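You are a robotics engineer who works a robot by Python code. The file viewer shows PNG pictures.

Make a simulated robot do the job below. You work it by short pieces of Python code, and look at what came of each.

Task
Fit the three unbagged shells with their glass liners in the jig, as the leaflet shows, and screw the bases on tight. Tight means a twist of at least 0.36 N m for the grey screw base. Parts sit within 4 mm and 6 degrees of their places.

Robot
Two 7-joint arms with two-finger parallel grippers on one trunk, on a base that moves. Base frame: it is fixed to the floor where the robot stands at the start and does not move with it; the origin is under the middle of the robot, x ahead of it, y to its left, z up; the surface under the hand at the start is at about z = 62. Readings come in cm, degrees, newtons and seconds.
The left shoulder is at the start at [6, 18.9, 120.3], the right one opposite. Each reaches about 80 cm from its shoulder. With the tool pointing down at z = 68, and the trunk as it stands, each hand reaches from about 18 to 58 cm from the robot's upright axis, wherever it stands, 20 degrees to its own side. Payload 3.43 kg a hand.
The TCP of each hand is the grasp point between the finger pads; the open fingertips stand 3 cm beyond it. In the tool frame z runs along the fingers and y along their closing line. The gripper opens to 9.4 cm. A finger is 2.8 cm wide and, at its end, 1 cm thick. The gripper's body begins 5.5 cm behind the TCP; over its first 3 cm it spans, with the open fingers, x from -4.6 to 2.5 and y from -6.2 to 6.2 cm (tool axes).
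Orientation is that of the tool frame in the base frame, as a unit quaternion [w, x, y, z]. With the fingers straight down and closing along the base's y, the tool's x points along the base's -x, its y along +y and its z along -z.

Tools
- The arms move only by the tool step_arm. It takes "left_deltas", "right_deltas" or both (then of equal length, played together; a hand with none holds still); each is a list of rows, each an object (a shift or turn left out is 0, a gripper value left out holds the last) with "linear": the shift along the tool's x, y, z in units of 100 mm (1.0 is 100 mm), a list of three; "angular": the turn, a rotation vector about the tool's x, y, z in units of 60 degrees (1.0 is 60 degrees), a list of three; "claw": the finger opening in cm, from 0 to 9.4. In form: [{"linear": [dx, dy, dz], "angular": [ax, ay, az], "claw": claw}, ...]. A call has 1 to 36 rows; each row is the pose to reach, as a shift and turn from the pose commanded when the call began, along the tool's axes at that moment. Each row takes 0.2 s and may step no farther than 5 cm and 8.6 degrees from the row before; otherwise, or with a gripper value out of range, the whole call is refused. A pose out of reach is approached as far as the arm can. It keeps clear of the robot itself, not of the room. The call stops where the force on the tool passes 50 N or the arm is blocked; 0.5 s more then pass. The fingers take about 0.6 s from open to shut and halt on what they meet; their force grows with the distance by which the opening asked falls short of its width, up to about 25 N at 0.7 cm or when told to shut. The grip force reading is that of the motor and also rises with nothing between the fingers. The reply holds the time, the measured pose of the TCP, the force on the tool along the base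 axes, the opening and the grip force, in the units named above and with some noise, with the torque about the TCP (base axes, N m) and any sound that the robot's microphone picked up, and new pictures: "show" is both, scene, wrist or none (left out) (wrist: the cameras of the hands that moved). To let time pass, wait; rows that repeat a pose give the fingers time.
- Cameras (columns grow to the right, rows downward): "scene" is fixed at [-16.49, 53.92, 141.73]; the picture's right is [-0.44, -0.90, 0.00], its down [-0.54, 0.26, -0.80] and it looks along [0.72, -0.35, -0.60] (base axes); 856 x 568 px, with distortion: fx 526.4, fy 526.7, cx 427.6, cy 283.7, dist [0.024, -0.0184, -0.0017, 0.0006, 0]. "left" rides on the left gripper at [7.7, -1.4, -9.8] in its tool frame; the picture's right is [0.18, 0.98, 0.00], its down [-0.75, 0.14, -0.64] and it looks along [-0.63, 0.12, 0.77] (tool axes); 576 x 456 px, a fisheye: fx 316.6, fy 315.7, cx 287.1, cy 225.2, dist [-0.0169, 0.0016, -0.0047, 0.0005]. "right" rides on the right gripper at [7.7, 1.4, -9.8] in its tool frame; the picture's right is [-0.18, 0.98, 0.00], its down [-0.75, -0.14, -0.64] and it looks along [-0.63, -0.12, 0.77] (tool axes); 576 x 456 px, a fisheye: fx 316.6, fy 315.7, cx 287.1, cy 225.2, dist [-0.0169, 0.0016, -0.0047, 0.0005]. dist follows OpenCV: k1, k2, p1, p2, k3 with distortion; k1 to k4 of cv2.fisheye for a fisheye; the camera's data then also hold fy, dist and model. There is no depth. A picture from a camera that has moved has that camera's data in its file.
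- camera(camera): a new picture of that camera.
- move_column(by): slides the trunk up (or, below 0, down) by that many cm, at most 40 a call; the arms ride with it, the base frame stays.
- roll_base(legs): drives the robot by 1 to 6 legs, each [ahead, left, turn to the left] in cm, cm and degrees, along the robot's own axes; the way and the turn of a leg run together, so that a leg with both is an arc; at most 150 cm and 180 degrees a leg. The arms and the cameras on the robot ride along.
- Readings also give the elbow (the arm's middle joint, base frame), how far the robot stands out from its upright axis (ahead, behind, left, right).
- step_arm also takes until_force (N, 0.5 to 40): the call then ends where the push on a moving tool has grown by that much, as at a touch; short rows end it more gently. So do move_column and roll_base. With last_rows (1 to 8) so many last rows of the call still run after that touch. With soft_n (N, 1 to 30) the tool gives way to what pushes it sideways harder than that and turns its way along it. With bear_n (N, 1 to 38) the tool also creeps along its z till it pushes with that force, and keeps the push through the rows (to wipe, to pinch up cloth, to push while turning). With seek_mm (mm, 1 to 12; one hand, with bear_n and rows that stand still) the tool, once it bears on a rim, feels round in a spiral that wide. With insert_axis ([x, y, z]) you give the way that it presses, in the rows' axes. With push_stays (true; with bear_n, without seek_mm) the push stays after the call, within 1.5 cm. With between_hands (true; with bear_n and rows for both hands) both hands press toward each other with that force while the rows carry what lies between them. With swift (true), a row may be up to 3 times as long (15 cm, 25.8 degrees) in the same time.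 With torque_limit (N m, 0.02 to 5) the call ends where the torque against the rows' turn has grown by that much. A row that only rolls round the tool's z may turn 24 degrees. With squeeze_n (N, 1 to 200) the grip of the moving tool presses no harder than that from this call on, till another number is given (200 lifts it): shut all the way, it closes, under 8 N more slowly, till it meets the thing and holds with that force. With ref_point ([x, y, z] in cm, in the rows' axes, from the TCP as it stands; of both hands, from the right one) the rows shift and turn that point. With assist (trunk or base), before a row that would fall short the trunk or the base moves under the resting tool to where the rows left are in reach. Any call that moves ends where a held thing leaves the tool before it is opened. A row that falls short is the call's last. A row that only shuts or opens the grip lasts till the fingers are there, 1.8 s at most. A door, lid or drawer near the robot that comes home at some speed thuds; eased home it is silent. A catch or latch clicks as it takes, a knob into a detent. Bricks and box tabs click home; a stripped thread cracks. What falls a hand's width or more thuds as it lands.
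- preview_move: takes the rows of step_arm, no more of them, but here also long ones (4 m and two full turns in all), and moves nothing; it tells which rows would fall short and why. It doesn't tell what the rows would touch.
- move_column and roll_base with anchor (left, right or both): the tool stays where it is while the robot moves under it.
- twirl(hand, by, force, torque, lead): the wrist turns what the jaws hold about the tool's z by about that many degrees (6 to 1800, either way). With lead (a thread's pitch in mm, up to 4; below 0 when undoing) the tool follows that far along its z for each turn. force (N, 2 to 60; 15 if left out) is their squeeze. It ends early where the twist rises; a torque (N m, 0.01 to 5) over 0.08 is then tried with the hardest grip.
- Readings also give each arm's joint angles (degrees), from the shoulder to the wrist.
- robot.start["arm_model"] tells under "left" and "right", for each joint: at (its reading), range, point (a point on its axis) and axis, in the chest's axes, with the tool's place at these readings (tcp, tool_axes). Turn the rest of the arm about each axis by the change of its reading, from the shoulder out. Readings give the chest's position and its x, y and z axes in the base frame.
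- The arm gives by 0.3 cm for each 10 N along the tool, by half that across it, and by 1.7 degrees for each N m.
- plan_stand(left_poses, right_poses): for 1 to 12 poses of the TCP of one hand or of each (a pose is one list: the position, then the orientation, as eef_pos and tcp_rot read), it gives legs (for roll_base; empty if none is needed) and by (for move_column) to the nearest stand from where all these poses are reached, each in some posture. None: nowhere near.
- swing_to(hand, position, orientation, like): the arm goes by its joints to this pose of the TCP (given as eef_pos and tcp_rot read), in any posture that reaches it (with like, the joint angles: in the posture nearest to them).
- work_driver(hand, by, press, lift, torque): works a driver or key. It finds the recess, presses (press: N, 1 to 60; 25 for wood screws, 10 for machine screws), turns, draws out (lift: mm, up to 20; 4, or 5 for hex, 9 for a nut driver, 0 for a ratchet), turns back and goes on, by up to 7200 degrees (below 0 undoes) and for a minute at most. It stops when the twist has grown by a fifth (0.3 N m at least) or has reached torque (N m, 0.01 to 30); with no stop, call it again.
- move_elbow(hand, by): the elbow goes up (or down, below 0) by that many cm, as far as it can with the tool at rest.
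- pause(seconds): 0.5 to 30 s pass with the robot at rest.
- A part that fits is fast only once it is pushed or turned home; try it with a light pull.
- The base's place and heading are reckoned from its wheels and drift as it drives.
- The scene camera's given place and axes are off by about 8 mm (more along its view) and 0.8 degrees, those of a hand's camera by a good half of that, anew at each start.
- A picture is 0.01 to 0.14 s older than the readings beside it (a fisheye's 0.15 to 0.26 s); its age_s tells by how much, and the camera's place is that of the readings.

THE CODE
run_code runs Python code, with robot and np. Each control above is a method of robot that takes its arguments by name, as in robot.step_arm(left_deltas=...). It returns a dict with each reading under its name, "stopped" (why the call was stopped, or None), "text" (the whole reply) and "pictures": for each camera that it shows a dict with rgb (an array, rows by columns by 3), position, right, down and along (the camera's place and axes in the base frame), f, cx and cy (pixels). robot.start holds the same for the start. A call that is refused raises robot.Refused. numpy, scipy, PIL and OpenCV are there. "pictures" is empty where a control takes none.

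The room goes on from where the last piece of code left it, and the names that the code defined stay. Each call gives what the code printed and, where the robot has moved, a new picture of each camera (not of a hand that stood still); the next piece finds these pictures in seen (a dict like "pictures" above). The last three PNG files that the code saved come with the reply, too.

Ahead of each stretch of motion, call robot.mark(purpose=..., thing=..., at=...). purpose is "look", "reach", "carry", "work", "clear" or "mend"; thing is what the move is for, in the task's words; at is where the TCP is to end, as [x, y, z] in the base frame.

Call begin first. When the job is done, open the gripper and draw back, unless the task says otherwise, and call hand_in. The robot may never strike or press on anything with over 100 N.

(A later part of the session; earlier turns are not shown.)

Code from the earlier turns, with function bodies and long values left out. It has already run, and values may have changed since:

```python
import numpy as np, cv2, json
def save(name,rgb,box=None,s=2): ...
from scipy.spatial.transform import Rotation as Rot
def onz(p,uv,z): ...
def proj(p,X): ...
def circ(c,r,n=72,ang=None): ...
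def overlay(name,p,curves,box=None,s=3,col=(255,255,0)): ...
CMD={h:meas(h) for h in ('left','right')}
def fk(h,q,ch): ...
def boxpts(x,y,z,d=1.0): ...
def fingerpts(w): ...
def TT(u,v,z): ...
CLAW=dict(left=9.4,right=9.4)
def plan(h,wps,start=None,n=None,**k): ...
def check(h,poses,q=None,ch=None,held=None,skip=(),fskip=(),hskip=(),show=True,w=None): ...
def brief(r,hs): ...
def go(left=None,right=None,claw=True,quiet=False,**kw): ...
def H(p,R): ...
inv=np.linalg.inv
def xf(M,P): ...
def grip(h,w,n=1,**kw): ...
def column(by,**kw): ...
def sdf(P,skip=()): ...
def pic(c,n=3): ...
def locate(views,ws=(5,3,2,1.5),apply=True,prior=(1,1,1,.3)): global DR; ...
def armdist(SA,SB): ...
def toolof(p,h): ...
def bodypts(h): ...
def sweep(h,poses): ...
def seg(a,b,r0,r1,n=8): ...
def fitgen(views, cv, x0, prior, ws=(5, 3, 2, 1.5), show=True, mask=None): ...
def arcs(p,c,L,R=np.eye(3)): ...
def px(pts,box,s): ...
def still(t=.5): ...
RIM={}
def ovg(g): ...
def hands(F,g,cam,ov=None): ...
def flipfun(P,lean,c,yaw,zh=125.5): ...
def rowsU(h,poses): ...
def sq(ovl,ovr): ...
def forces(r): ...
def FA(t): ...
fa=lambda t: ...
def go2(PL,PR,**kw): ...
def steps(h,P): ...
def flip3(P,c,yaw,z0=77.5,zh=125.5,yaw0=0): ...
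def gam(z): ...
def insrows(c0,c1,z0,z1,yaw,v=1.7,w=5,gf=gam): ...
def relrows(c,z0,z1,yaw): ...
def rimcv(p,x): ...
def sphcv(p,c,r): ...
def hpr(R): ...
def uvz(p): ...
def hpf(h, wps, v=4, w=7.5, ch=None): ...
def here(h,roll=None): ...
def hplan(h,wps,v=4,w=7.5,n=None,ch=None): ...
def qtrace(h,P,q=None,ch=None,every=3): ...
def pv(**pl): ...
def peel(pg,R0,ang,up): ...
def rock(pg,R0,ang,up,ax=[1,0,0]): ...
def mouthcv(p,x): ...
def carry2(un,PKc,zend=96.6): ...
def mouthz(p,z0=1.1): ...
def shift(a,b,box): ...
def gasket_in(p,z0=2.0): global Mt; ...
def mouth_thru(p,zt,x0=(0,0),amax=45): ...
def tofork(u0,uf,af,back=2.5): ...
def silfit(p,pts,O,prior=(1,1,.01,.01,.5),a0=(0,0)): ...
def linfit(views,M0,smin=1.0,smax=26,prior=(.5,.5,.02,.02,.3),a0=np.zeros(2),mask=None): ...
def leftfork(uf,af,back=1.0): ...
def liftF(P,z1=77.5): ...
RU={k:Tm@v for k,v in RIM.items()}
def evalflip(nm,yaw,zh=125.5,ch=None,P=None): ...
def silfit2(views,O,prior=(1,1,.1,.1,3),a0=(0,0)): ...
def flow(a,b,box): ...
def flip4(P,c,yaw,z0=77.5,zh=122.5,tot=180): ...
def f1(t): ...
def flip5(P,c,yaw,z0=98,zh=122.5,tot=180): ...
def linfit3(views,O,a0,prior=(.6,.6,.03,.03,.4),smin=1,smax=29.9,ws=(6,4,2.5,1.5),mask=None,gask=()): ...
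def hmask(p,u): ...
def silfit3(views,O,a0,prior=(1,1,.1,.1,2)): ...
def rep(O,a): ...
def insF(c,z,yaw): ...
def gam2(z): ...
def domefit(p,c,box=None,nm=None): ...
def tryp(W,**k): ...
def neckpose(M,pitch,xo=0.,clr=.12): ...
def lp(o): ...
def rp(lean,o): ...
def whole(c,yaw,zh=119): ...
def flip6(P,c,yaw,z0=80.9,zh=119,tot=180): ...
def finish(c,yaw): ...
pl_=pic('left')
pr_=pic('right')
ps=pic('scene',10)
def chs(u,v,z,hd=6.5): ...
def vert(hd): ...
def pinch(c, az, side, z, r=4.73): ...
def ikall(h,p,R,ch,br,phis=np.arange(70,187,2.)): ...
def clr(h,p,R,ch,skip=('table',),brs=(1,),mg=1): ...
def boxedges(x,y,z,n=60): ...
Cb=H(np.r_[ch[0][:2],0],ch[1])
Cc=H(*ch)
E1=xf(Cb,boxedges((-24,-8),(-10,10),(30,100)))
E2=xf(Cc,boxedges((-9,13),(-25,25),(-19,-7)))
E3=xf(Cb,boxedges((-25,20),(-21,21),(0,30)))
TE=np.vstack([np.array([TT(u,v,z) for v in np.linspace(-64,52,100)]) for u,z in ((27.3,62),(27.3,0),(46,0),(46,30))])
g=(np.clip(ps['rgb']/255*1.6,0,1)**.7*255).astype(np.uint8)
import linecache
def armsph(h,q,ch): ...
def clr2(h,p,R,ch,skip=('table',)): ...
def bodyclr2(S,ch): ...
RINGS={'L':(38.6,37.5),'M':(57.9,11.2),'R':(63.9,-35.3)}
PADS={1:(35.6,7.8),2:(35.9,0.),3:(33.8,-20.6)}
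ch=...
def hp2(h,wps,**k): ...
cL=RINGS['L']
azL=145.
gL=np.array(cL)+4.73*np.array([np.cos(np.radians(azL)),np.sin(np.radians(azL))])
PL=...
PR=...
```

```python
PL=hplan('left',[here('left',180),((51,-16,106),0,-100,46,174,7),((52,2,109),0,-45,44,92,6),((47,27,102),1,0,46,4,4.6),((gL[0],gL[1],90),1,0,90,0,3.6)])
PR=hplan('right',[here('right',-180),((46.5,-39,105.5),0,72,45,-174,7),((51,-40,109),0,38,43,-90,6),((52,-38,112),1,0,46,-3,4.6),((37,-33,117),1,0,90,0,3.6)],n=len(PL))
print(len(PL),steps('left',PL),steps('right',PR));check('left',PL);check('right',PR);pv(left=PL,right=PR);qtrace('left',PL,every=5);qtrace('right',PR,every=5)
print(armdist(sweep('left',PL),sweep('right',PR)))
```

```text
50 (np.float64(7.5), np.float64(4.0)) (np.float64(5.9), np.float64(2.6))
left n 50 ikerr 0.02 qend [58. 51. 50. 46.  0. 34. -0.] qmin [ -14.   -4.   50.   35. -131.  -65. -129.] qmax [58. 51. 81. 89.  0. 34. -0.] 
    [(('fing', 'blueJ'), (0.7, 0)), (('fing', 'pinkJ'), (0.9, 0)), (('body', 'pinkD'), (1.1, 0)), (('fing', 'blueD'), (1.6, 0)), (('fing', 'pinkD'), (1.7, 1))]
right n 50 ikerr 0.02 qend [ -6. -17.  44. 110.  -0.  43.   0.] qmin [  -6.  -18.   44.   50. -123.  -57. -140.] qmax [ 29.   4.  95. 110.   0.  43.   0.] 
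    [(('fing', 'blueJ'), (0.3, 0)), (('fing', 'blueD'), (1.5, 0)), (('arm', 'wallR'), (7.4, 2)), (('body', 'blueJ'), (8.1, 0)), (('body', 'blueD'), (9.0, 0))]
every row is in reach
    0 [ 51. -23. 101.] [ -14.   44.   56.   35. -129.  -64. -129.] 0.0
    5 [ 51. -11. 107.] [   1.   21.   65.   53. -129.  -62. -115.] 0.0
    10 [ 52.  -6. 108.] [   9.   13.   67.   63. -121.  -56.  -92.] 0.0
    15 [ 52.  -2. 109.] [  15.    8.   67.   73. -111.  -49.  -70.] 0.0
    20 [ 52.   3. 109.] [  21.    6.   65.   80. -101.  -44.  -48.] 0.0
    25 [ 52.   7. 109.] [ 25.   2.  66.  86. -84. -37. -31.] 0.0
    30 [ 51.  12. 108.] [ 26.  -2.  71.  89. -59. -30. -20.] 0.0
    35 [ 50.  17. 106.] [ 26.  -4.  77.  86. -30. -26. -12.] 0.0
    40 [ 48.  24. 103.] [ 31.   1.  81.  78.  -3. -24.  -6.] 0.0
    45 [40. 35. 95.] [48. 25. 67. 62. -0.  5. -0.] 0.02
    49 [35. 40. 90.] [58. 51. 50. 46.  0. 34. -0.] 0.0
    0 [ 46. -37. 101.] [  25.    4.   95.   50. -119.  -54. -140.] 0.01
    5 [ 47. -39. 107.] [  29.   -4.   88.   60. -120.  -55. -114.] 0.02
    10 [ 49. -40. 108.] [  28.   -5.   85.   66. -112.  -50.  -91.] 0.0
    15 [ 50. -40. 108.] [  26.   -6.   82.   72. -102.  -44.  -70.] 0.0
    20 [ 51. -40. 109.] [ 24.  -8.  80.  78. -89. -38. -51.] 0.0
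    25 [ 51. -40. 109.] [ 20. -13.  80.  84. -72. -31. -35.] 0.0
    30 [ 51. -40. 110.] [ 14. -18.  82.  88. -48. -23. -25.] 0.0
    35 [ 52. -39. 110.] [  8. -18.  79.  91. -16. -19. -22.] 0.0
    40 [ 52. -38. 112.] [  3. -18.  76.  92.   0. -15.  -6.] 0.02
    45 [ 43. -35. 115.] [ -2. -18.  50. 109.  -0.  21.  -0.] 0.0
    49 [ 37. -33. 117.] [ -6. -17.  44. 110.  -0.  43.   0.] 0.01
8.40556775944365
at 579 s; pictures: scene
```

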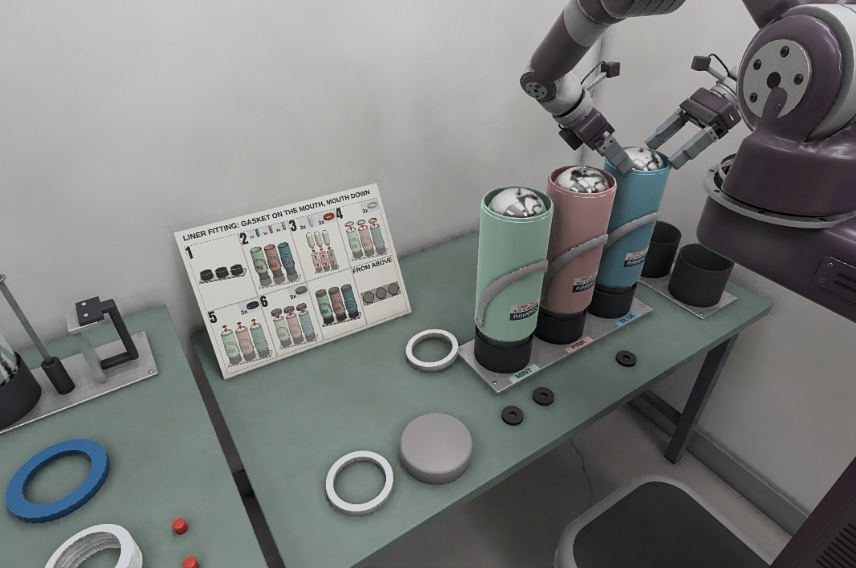

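```python
PL=hplan('left',[here('left',180),((51.2,-22,103.5),0,-106,45,179,7.4),((51,-14,108),0,-96,46,168,7),((52,2,110),0,-45,44,92,6),((47,27,103),1,0,46,4,4.6),((gL[0],gL[1],90),1,0,90,0,3.6)])
PR=hplan('right',[here('right',-180),((46.3,-38.5,105.5),0,73,45,-176,7),((51,-40,110),0,38,43,-90,6),((52,-38,112),1,0,46,-3,4.6),((37,-33,117),1,0,90,0,3.6)],n=len(PL))
print(len(PL),steps('left',PL),steps('right',PR));check('left',PL);check('right',PR)
t=robot.preview_move(left_deltas=rowsU('left',PL[1::2]+[PL[-1]]),right_deltas=rowsU('right',PR[1::2]+[PR[-1]]))['text'];print(t)
if 'every row' in t:
    robot.mark(purpose='reach',thing='white ring (left)',at=[float(x) for x in TT(*gL,65.2)])
    r=go(left=PL,right=PR)
    if not r['stopped']:
        column(117-r['chest position'][2]);still();pl_=pic('left');print(here('left'),here('right'))
        x=fitgen([pl_],lambda p,x:arcs(p,x,[(5.51,0,'f',75),(4.19,0,'n',75),(5.51,0,'n',75),(4.19,0,'f',75)]),TT(*cL,63.2),[1,1,1]);print(uvz(x))
        overlay('l.png',pl_,[circ(x,5.51),circ(x,4.19)],s=2)
```

```text
50 (np.float64(7.5), np.float64(4.0)) (np.float64(5.9), np.float64(2.6))
left n 50 ikerr 0.02 qend [58. 50. 51. 45.  0. 34. -0.] qmin [ -15.   -7.   51.   35. -131.  -66. -129.] qmax [58. 50. 82. 90.  0. 34. -0.] 
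    [(('fing', 'blueJ'), (0.8, 0)), (('body', 'pinkD'), (1.4, 0)), (('fing', 'pinkJ'), (1.4, 0)), (('fing', 'blueD'), (1.6, 0)), (('fing', 'pinkD'), (2.3, 0))]
right n 50 ikerr 0.02 qend [ -6. -17.  44. 110.  -0.  43.   0.] qmin [  -6.  -18.   44.   50. -123.  -57. -140.] qmax [ 29.   4.  95. 110.   0.  43.   0.] 
    [(('fing', 'blueJ'), (0.3, 0)), (('fing', 'blueD'), (1.5, 0)), (('arm', 'wallR'), (7.7, 5)), (('body', 'blueJ'), (8.1, 0)), (('body', 'blueD'), (9.0, 0))]
every row is in reach
t 591.4 stopped: None
  left [30.94, 43.54, 90.01] F [0.1, 0.0, 0.3] T [0.0, 0.01, 0.01] w 3.68 g 0.1 q [58.1, 50.8, 46.3, 51.4, 0.4, 31.3, -0.4]
  right [40.23, -29.03, 117.02] F [0.0, -0.5, -1.3] T [0.0, 0.02, 0.02] w 3.67 g 0.0 q [-5.9, -17.8, 44.4, 110.7, -0.2, 42.8, 0.0]
  | left joints allow a turn about the tool's z of: [170.0, -170.0]
  | right joints allow a turn about the tool's z of: [170.0, -170.0]
  | stops so far: 1, the hardest at 61 N
t 593.2 stopped: None
  left [30.82, 43.49, 79.93] F [-0.1, 0.2, 0.7] T [-0.03, 0.01, -0.01] w 3.68 g 0.0 q [58.1, 50.7, 46.6, 51.1, 0.4, 31.4, -0.4]
  right [40.36, -29.02, 106.67] F [0.8, 0.1, 0.7] T [0.0, 0.03, 0.03] w 3.67 g 0.1 q [-5.8, -17.8, 44.8, 110.3, -0.2, 42.8, 0.0]
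  | stops so far: 1, the hardest at 61 N
[6.89, -15.99, 117.16]
(array([34.49266301, 40.19090274, 79.93      ]), 0, np.float64(6.180053326431365), np.float64(89.74379524509486), np.float64(-58.363964001372416), 3.6) (array([ 36.97032442, -32.90200317, 106.67      ]), 0, np.float64(-109.76576819736326), np.float64(89.74382085577562), np.float64(-122.41814247757779), 3.6)
fit [33.74 41.83 63.6 ] cost 0.40 103
[38.26 37.74 63.6 ]
at 594 s; pictures: scene, right, left, l.png
```

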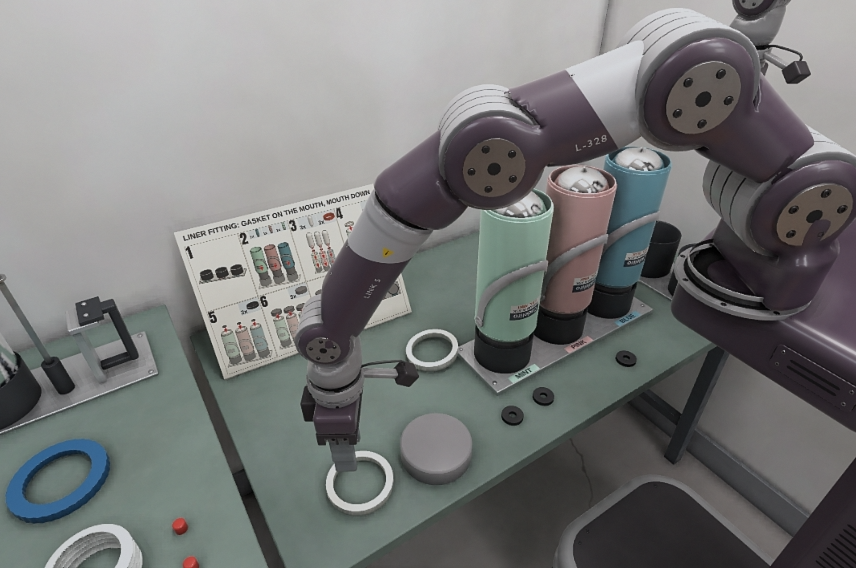

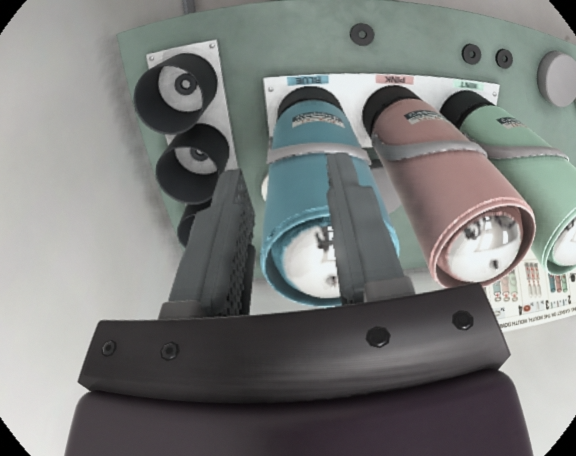

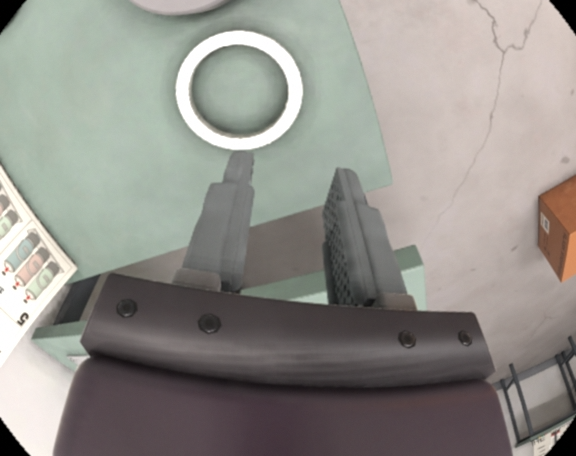

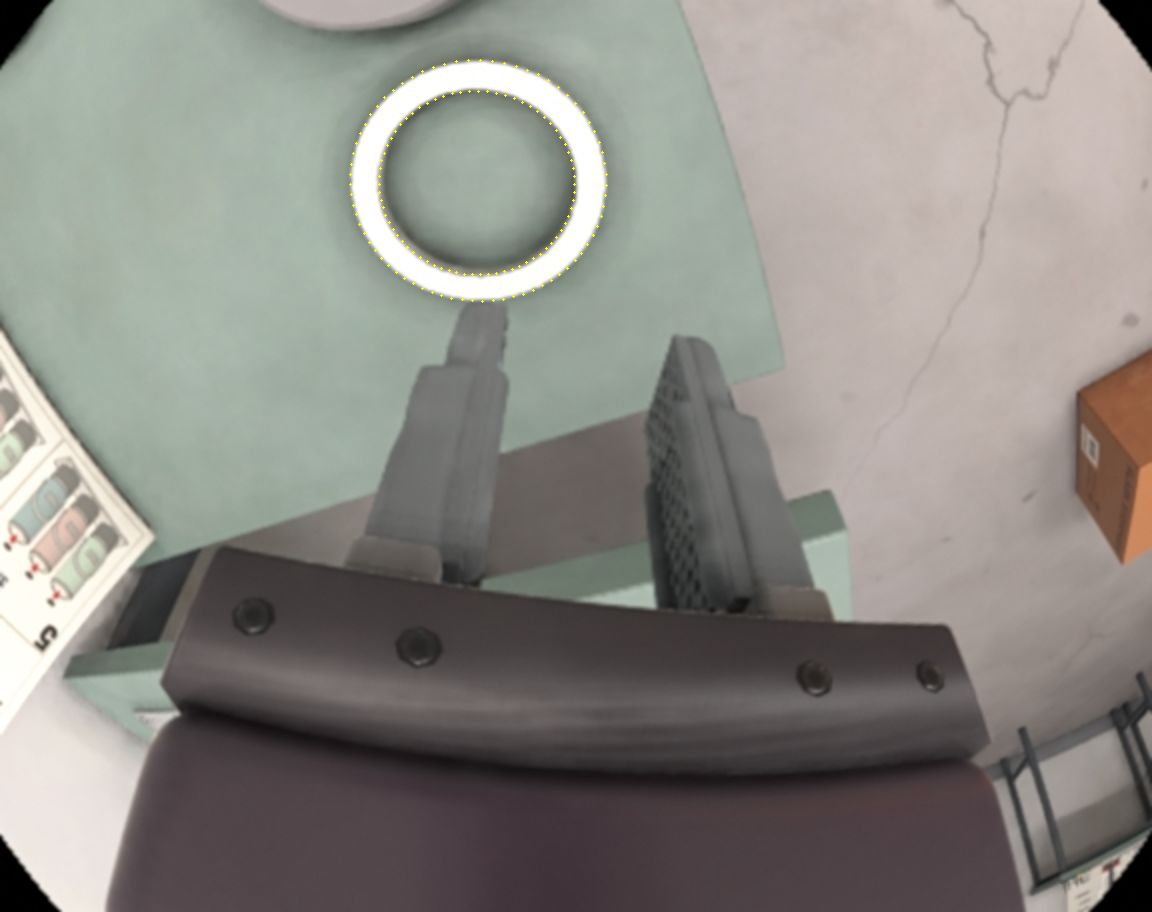

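```python
def azof(R): return np.degrees(np.arctan2(-R[1,0],-R[0,0]))
def descend(h,p,R,c,zs=1.3,n2=3,f=3,mid=None):
    P=plan(h,([mid] if mid else [])+[(p+[0,0,zs],R,c)]);r=go(**{h:P},quiet=True)
    if r['stopped']: brief(r,[h]);return r
    return go(**{h:[(p+[0,0,zs*(1-k/n2)],R,c) for k in range(1,n2+1)]},until_force=f)
R=vert(azof(CMD['left'][1]));c=x.copy();c[:2]+=(x[:2]-pl_['position'][:2])*0.01;p=np.r_[c[:2],65.22]+4.73*R[:,1];print(uvz(p))
r=descend('left',p,R,3.4)
pl_=pic('left');save('l.png',pl_['rgb'],s=2)
if not r['stopped']:
    r=grip('left',0,squeeze_n=15);still();p2=pic('left');save('l2.png',p2['rgb'],s=2)
```

```text
[34.31 40.29 65.22]
t 596.4 stopped: None
  left [30.7, 43.59, 65.01] F [-0.7, 0.8, 0.5] T [0.0, -0.02, -0.01] w 3.43 g 0.0 q [58.1, 87.3, 31.8, 29.9, -0.5, 31.3, 0.4]
  | left joints allow a turn about the tool's z of: [170.0, -170.0]
  | stops so far: 1, the hardest at 61 N
t 597.9 stopped: None
  left [30.68, 43.6, 65.02] F [0.1, 0.8, -0.4] T [0.03, -0.06, 0.03] w 1.25 g 14.9 q [58.2, 87.0, 32.1, 30.1, -0.6, 30.9, 0.5]
  | left joints allow a turn about the tool's z of: [170.0, -170.0]
  | stops so far: 1, the hardest at 61 N
at 598 s; pictures: scene, left, l.png, l2.png
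```

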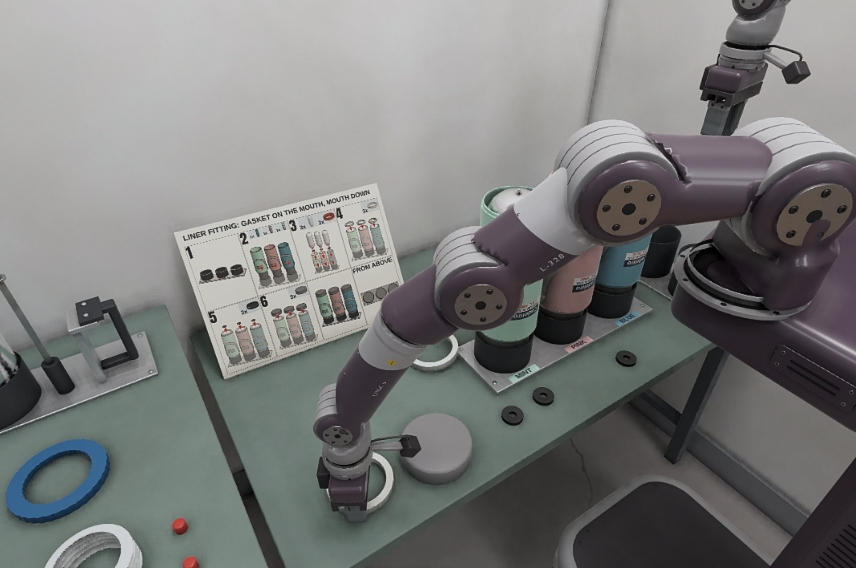

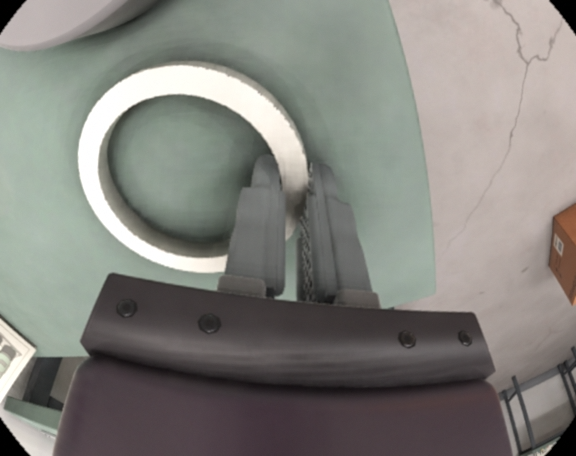

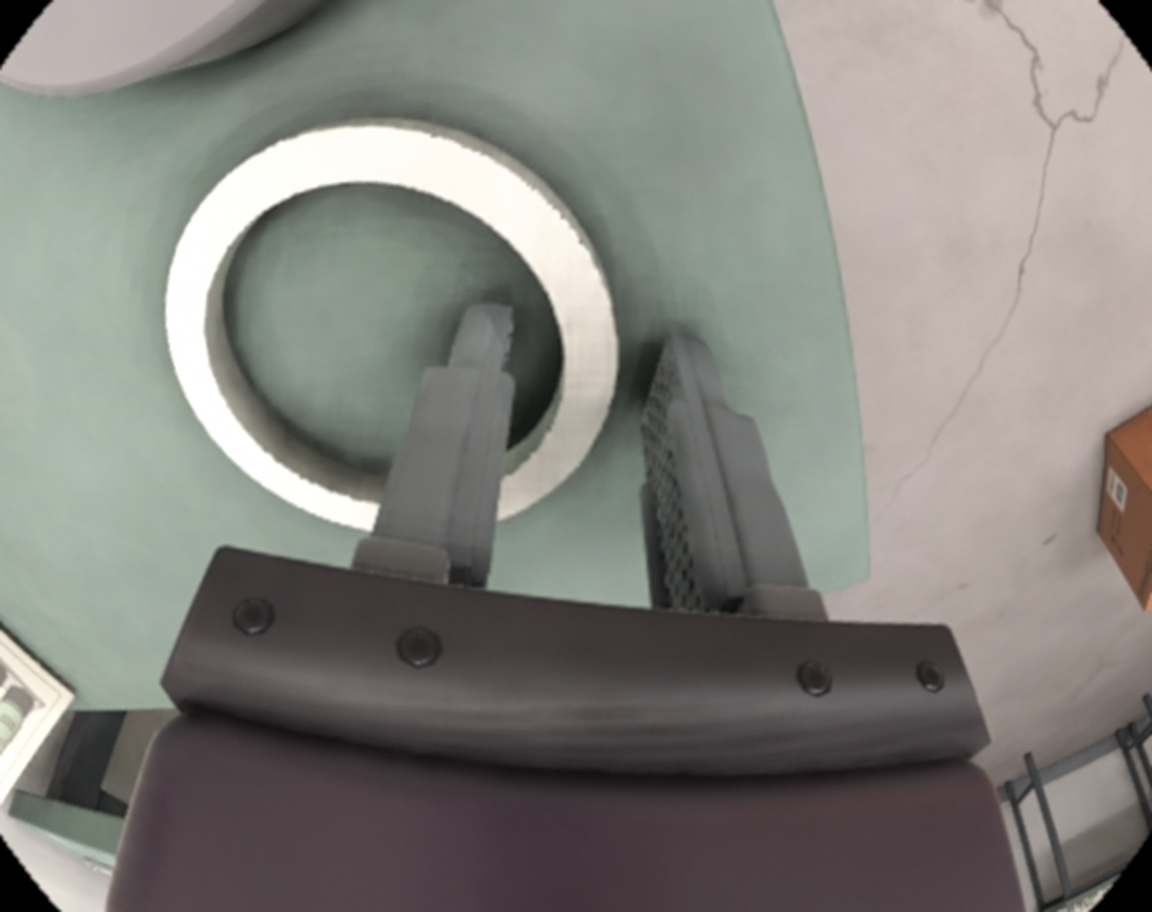

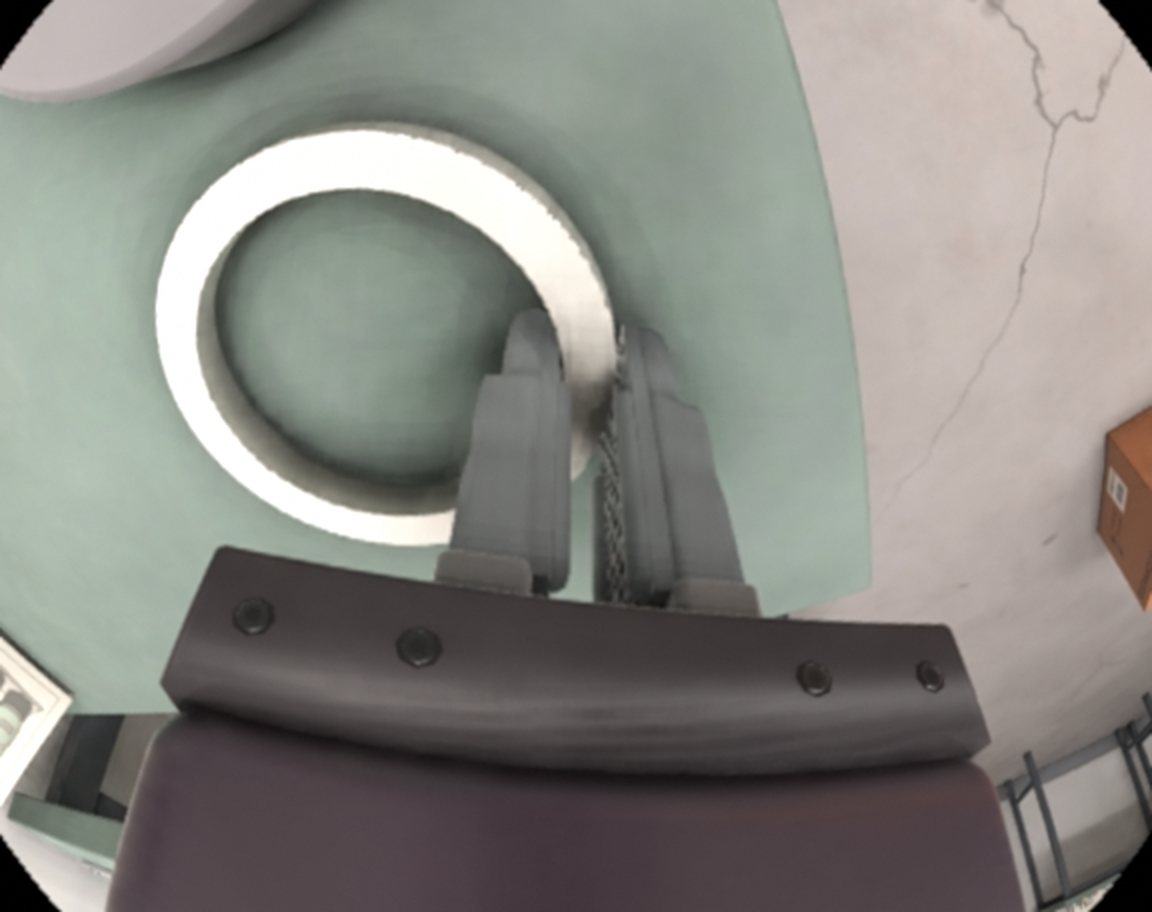

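```python
def ringcv(p,x,ro=5.51,ri=4.19,n=60):
    a=np.linspace(0,2*np.pi,n,endpoint=False);R=Rot.from_rotvec(np.radians([x[3],x[4],0])).as_matrix();T=np.c_[-np.sin(a),np.cos(a),0*a]@R.T
    return np.vstack([circ((0,0,0),r,ang=a)@R.T+x[:3] for r in (ro,ri)]),np.vstack([T,T])
def fmask(h,w):
    def f(p,uv):
        M=toolof(p,h);m=np.zeros(p['rgb'].shape[:2],np.uint8);F=fingerpts(w);n=len(F)//2
        for G in (F[:n],F[n:],boxpts((-2.6,2.6),(-6.3,6.3),(-8,-5.5))): cv2.fillConvexPoly(m,cv2.convexHull(proj(p,xf(M,G)).astype(np.int32)),1)
        m=cv2.dilate(m,np.ones((9,9),np.uint8));u=np.clip(uv.round().astype(int),0,[m.shape[1]-1,m.shape[0]-1]);return m[u[:,1],u[:,0]]==0
    return f
def ringfit(p,h,w,x0,ws=(8,5,3,2,1.5),nm=None,box=None):
    x=fitgen([p],ringcv,x0,[1,1,1,10,10],ws=ws,mask=fmask(h,w),show=False);M=toolof(p,h);n=Rot.from_rotvec(np.radians([x[3],x[4],0])).as_matrix()[:,2]
    print('ring top',uvz(x[:3]),'tilt',x[3:].round(1),'in tool',xf(inv(M),[x[:3]])[0].round(2),'normal in tool (deg)',np.degrees(M[:3,:3].T@n)[:2].round(1))
    if nm: overlay(nm,p,[ringcv(p,x)[0]],box,4 if box else 2)
    return x,inv(M)@H(x[:3],Rot.from_rotvec(np.radians([x[3],x[4],0])).as_matrix())
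x1,_=ringfit(pl_,'left',3.4,np.r_[c[:2],63.4,0,0],nm='l.png',box=(60,40,340,290))
x2,G=ringfit(p2,'left',1.3,x1,nm='l2.png',box=(60,40,340,290))
cP=np.array(RU['pink']);tg=cP+4.73*np.array([np.cos(np.radians(70)),np.sin(np.radians(70))]);CLAW['left']=0
a0=here('left');a0=(a0[0],1,0,90,0,0)
PL=hplan('left',[a0,((35,39.5,72),1,0,90,0,0),((40,29,98),1,0,90,0,0),((46,14,106.5),1,0,90,0,0),((50,-4,106.5),1,0,90,0,0),((tg[0],tg[1],105.5),1,0,90,0,0)],v=4.3)
held=np.vstack([circ((0,-4.73,z),5.5,24) for z in (1.9,3)])
print(len(PL),steps('left',PL));check('left',PL,held=held,w=1.3,skip=('table',));pv(left=PL);print(armdist(sweep('left',PL),sweep('right',[(*CMD['right'],3.6)]*len(PL))))
```

```text
ring top [38.29 37.8  63.06] tilt [ 2.4 -1. ] in tool [-0.04 -4.78  1.93] normal in tool (deg) [3.1 0.1]
ring top [38.38 37.73 63.66] tilt [1.7 1.6] in tool [-0.03 -4.89  1.37] normal in tool (deg) [ 1.3 -1.9]
21 (np.float64(6.4), np.float64(4.2))
left n 21 ikerr 0.00 qend [-18.  11.  43.  72.  -0.  54.   0.] qmin [-18.   0.  35.  32.  -0.  29.   0.] qmax [58. 83. 52. 82. -0. 54.  0.] 
    [(('fing', 'pinkD'), (2.0, 20)), (('held', 'baseL'), (2.1, 1)), (('held', 'pinkD'), (2.5, 18)), (('fing', 'mintD'), (2.7, 16)), (('held', 'mintD'), (2.7, 14))]
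every row is in reach
12.231214582709022
at 598 s; pictures: scene, l.png, l2.png
```

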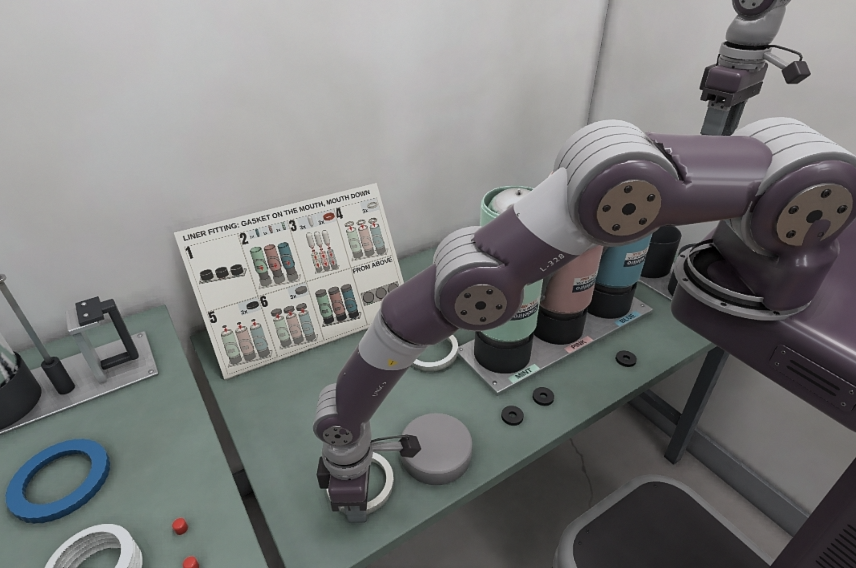

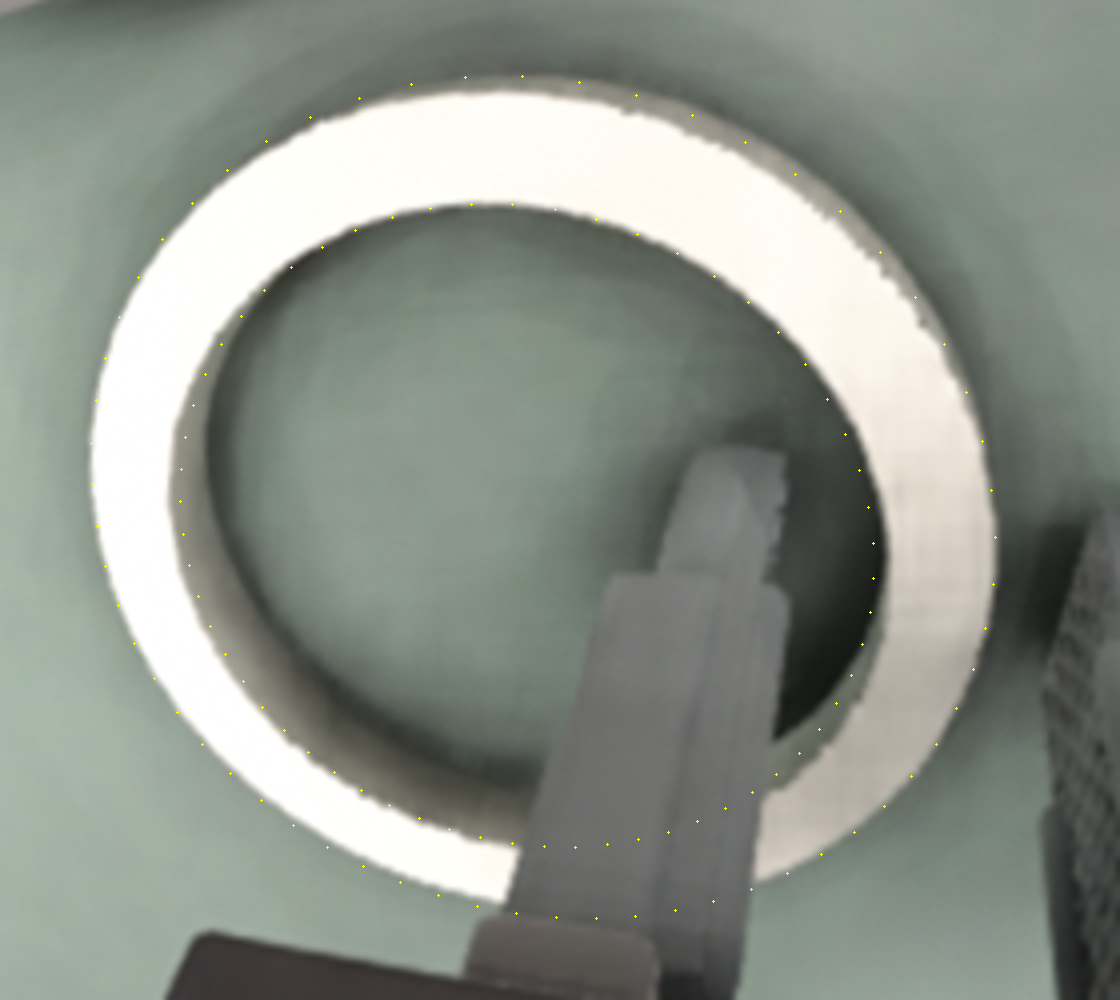

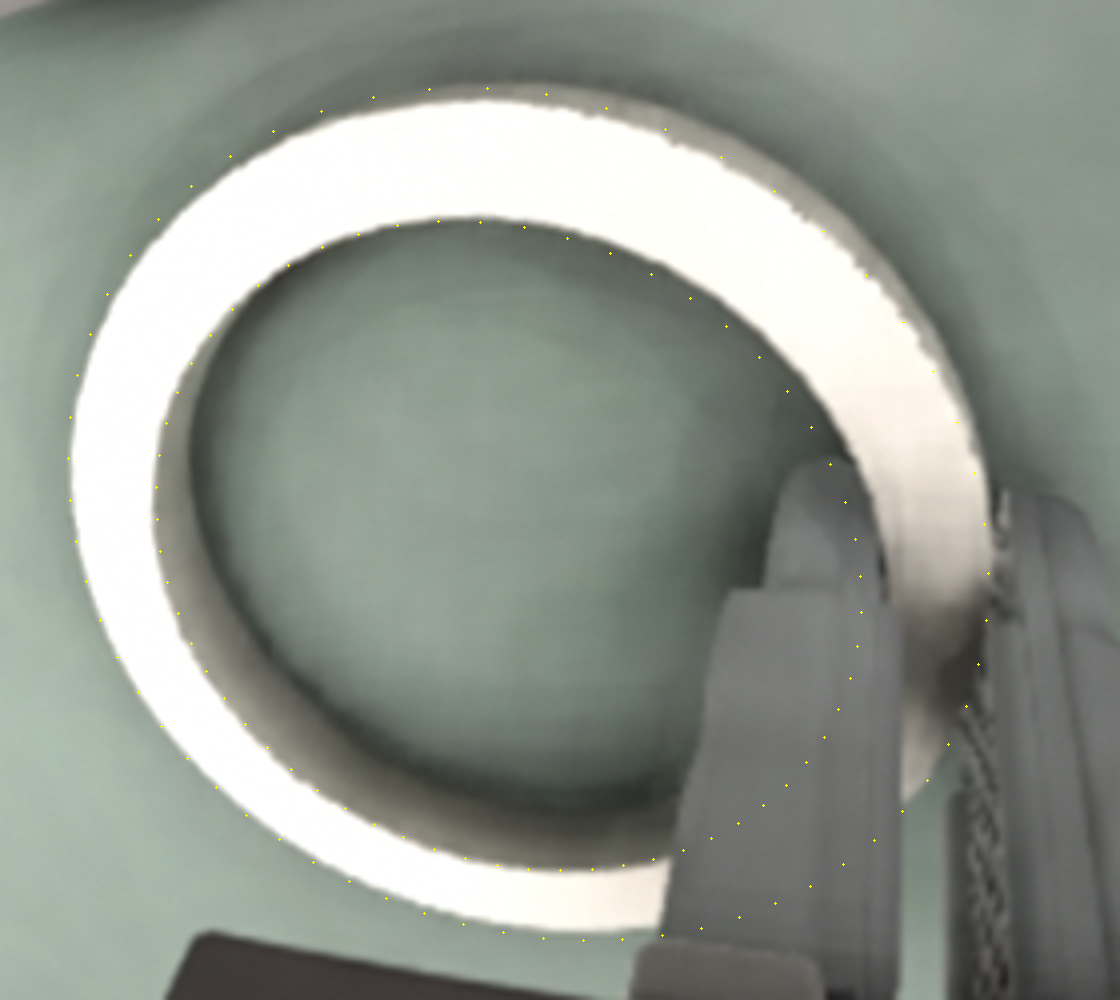

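```python
def cvA(p,x):
    cc=np.r_[x[:2],62.0+x[2]];a=np.linspace(0,2*np.pi,60,endpoint=False);T=np.c_[-np.sin(a),np.cos(a),0*a]
    X1,T1=arcs(p,cc,[(x[4],-x[2],'f',50),(x[3],-x[2],'n',20)]);return np.vstack([circ(cc,x[3],ang=a),circ(cc,x[4],ang=a),X1]),np.vstack([T,T,T1])
xa=fitgen([pl_],cvA,np.r_[x1[:2],1.2,5.4,4.27],[1,1,1,1,1],ws=(4,3,2,1.5),mask=fmask('left',3.4));overlay('l.png',pl_,[cvA(pl_,xa)[0]],(60,40,340,290),4)
RO,RI=xa[3],xa[4]
def ringcv(p,x,n=60):
    a=np.linspace(0,2*np.pi,n,endpoint=False);R=Rot.from_rotvec(np.radians([x[3],x[4],0])).as_matrix();T=np.c_[-np.sin(a),np.cos(a),0*a]@R.T
    return np.vstack([circ((0,0,0),r,ang=a)@R.T+x[:3] for r in (RO,RI)]),np.vstack([T,T])
x2,G=ringfit(p2,'left',1.3,np.r_[xa[:2],63.7,0,0],ws=(6,4,3,2,1.5),nm='l2.png',box=(60,40,340,290))
```

```text
fit [33.77 41.99  1.1   5.49  4.32] cost 0.22 118
ring top [38.32 37.87 63.57] tilt [-0.7  0.1] in tool [-0.12 -4.77  1.46] normal in tool (deg) [-0.3  0.6]
at 598 s; pictures: l.png, l2.png
```

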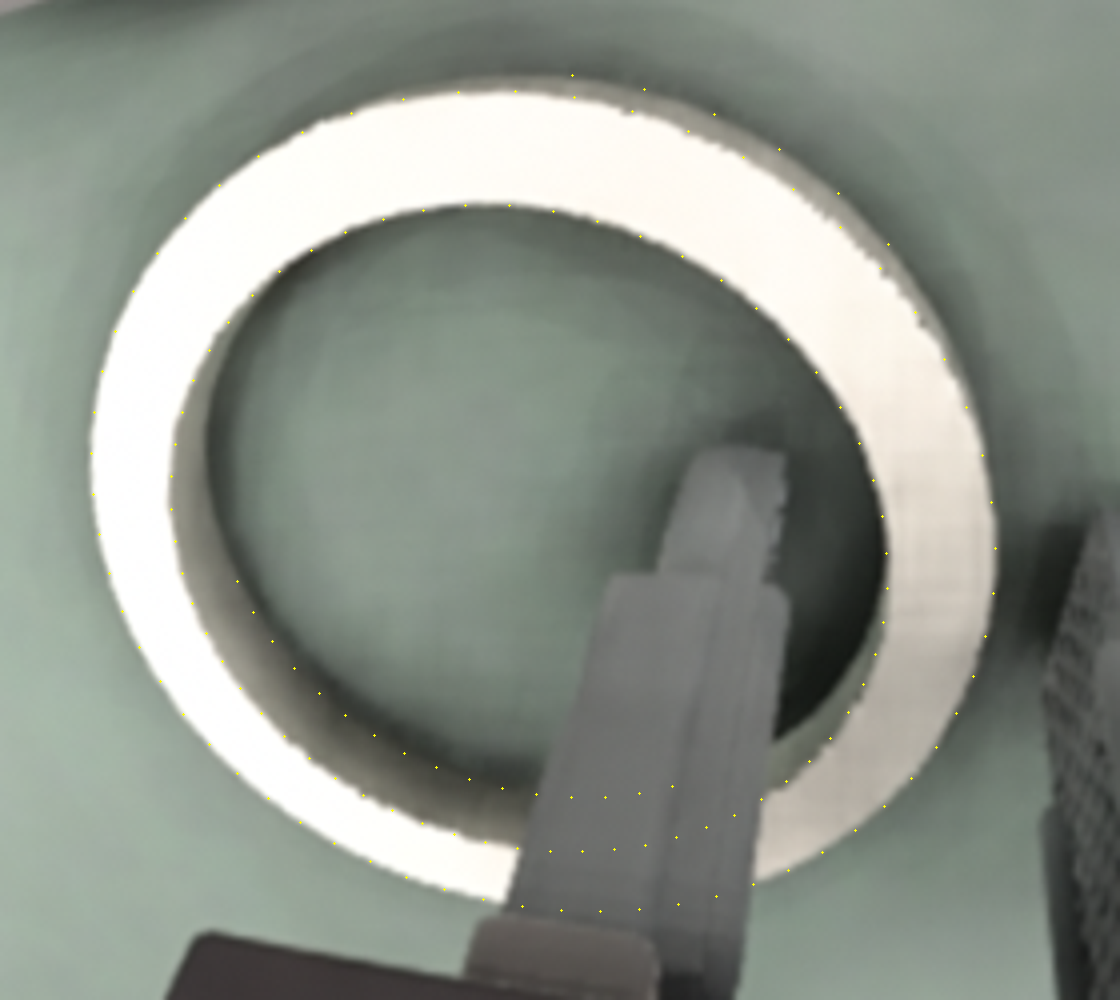

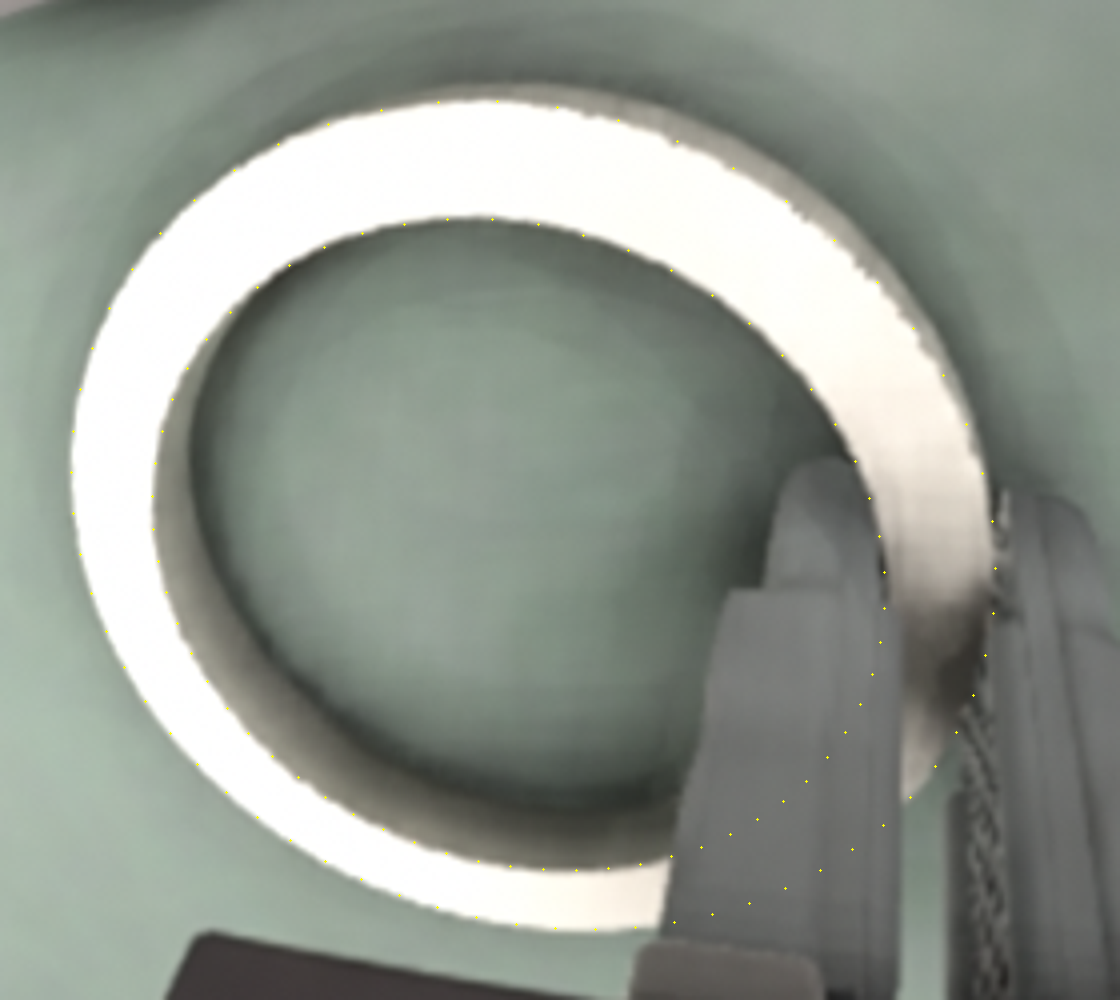

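```python
robot.mark(purpose='carry',thing='white ring onto the pink shell',at=[float(v) for v in TT(*tg,102.5)])
r=go(left=PL,claw=False)
still();p2=pic('left');ps=pic('scene')
M=toolof(p2,'left');x2,G=ringfit(p2,'left',1.3,np.r_[xf(M,[G[:3,3]])[0],0,0],ws=(4,3,2,1.5))
x=fitgen([p2],rimcv,np.r_[RIM['pink'],98.0],[1,1,1]);print(uvz(x))
overlay('l.png',p2,[ringcv(p2,x2)[0],rimcv(p2,x)[0],sphcv(p2,x+[0,0,1.8-5.24],5.24)[0]],(60,10,340,290),4);save('s.png',ps['rgb'],(460,60,700,260),4)
```

```text
t 603.6 stopped: None
  left [51.7, -5.61, 105.26] F [-0.4, 1.0, 0.3] T [0.01, 0.01, 0.01] w 1.25 g 15.0 q [-17.7, 13.3, 38.9, 75.9, -0.1, 51.9, -0.4]
  | left joints allow a turn about the tool's z of: [170.0, -170.0]
  | stops so far: 1, the hardest at 61 N
ring top [ 49.2  -15.25 103.81] tilt [-0.5  0.7] in tool [-0.12 -4.78  1.5 ] normal in tool (deg) [-0.2  0.7]
fit [50.01 -9.67 97.86] cost 0.21 49
[ 48.6  -15.27  97.86]
at 604 s; pictures: scene, left, l.png, s.png
```

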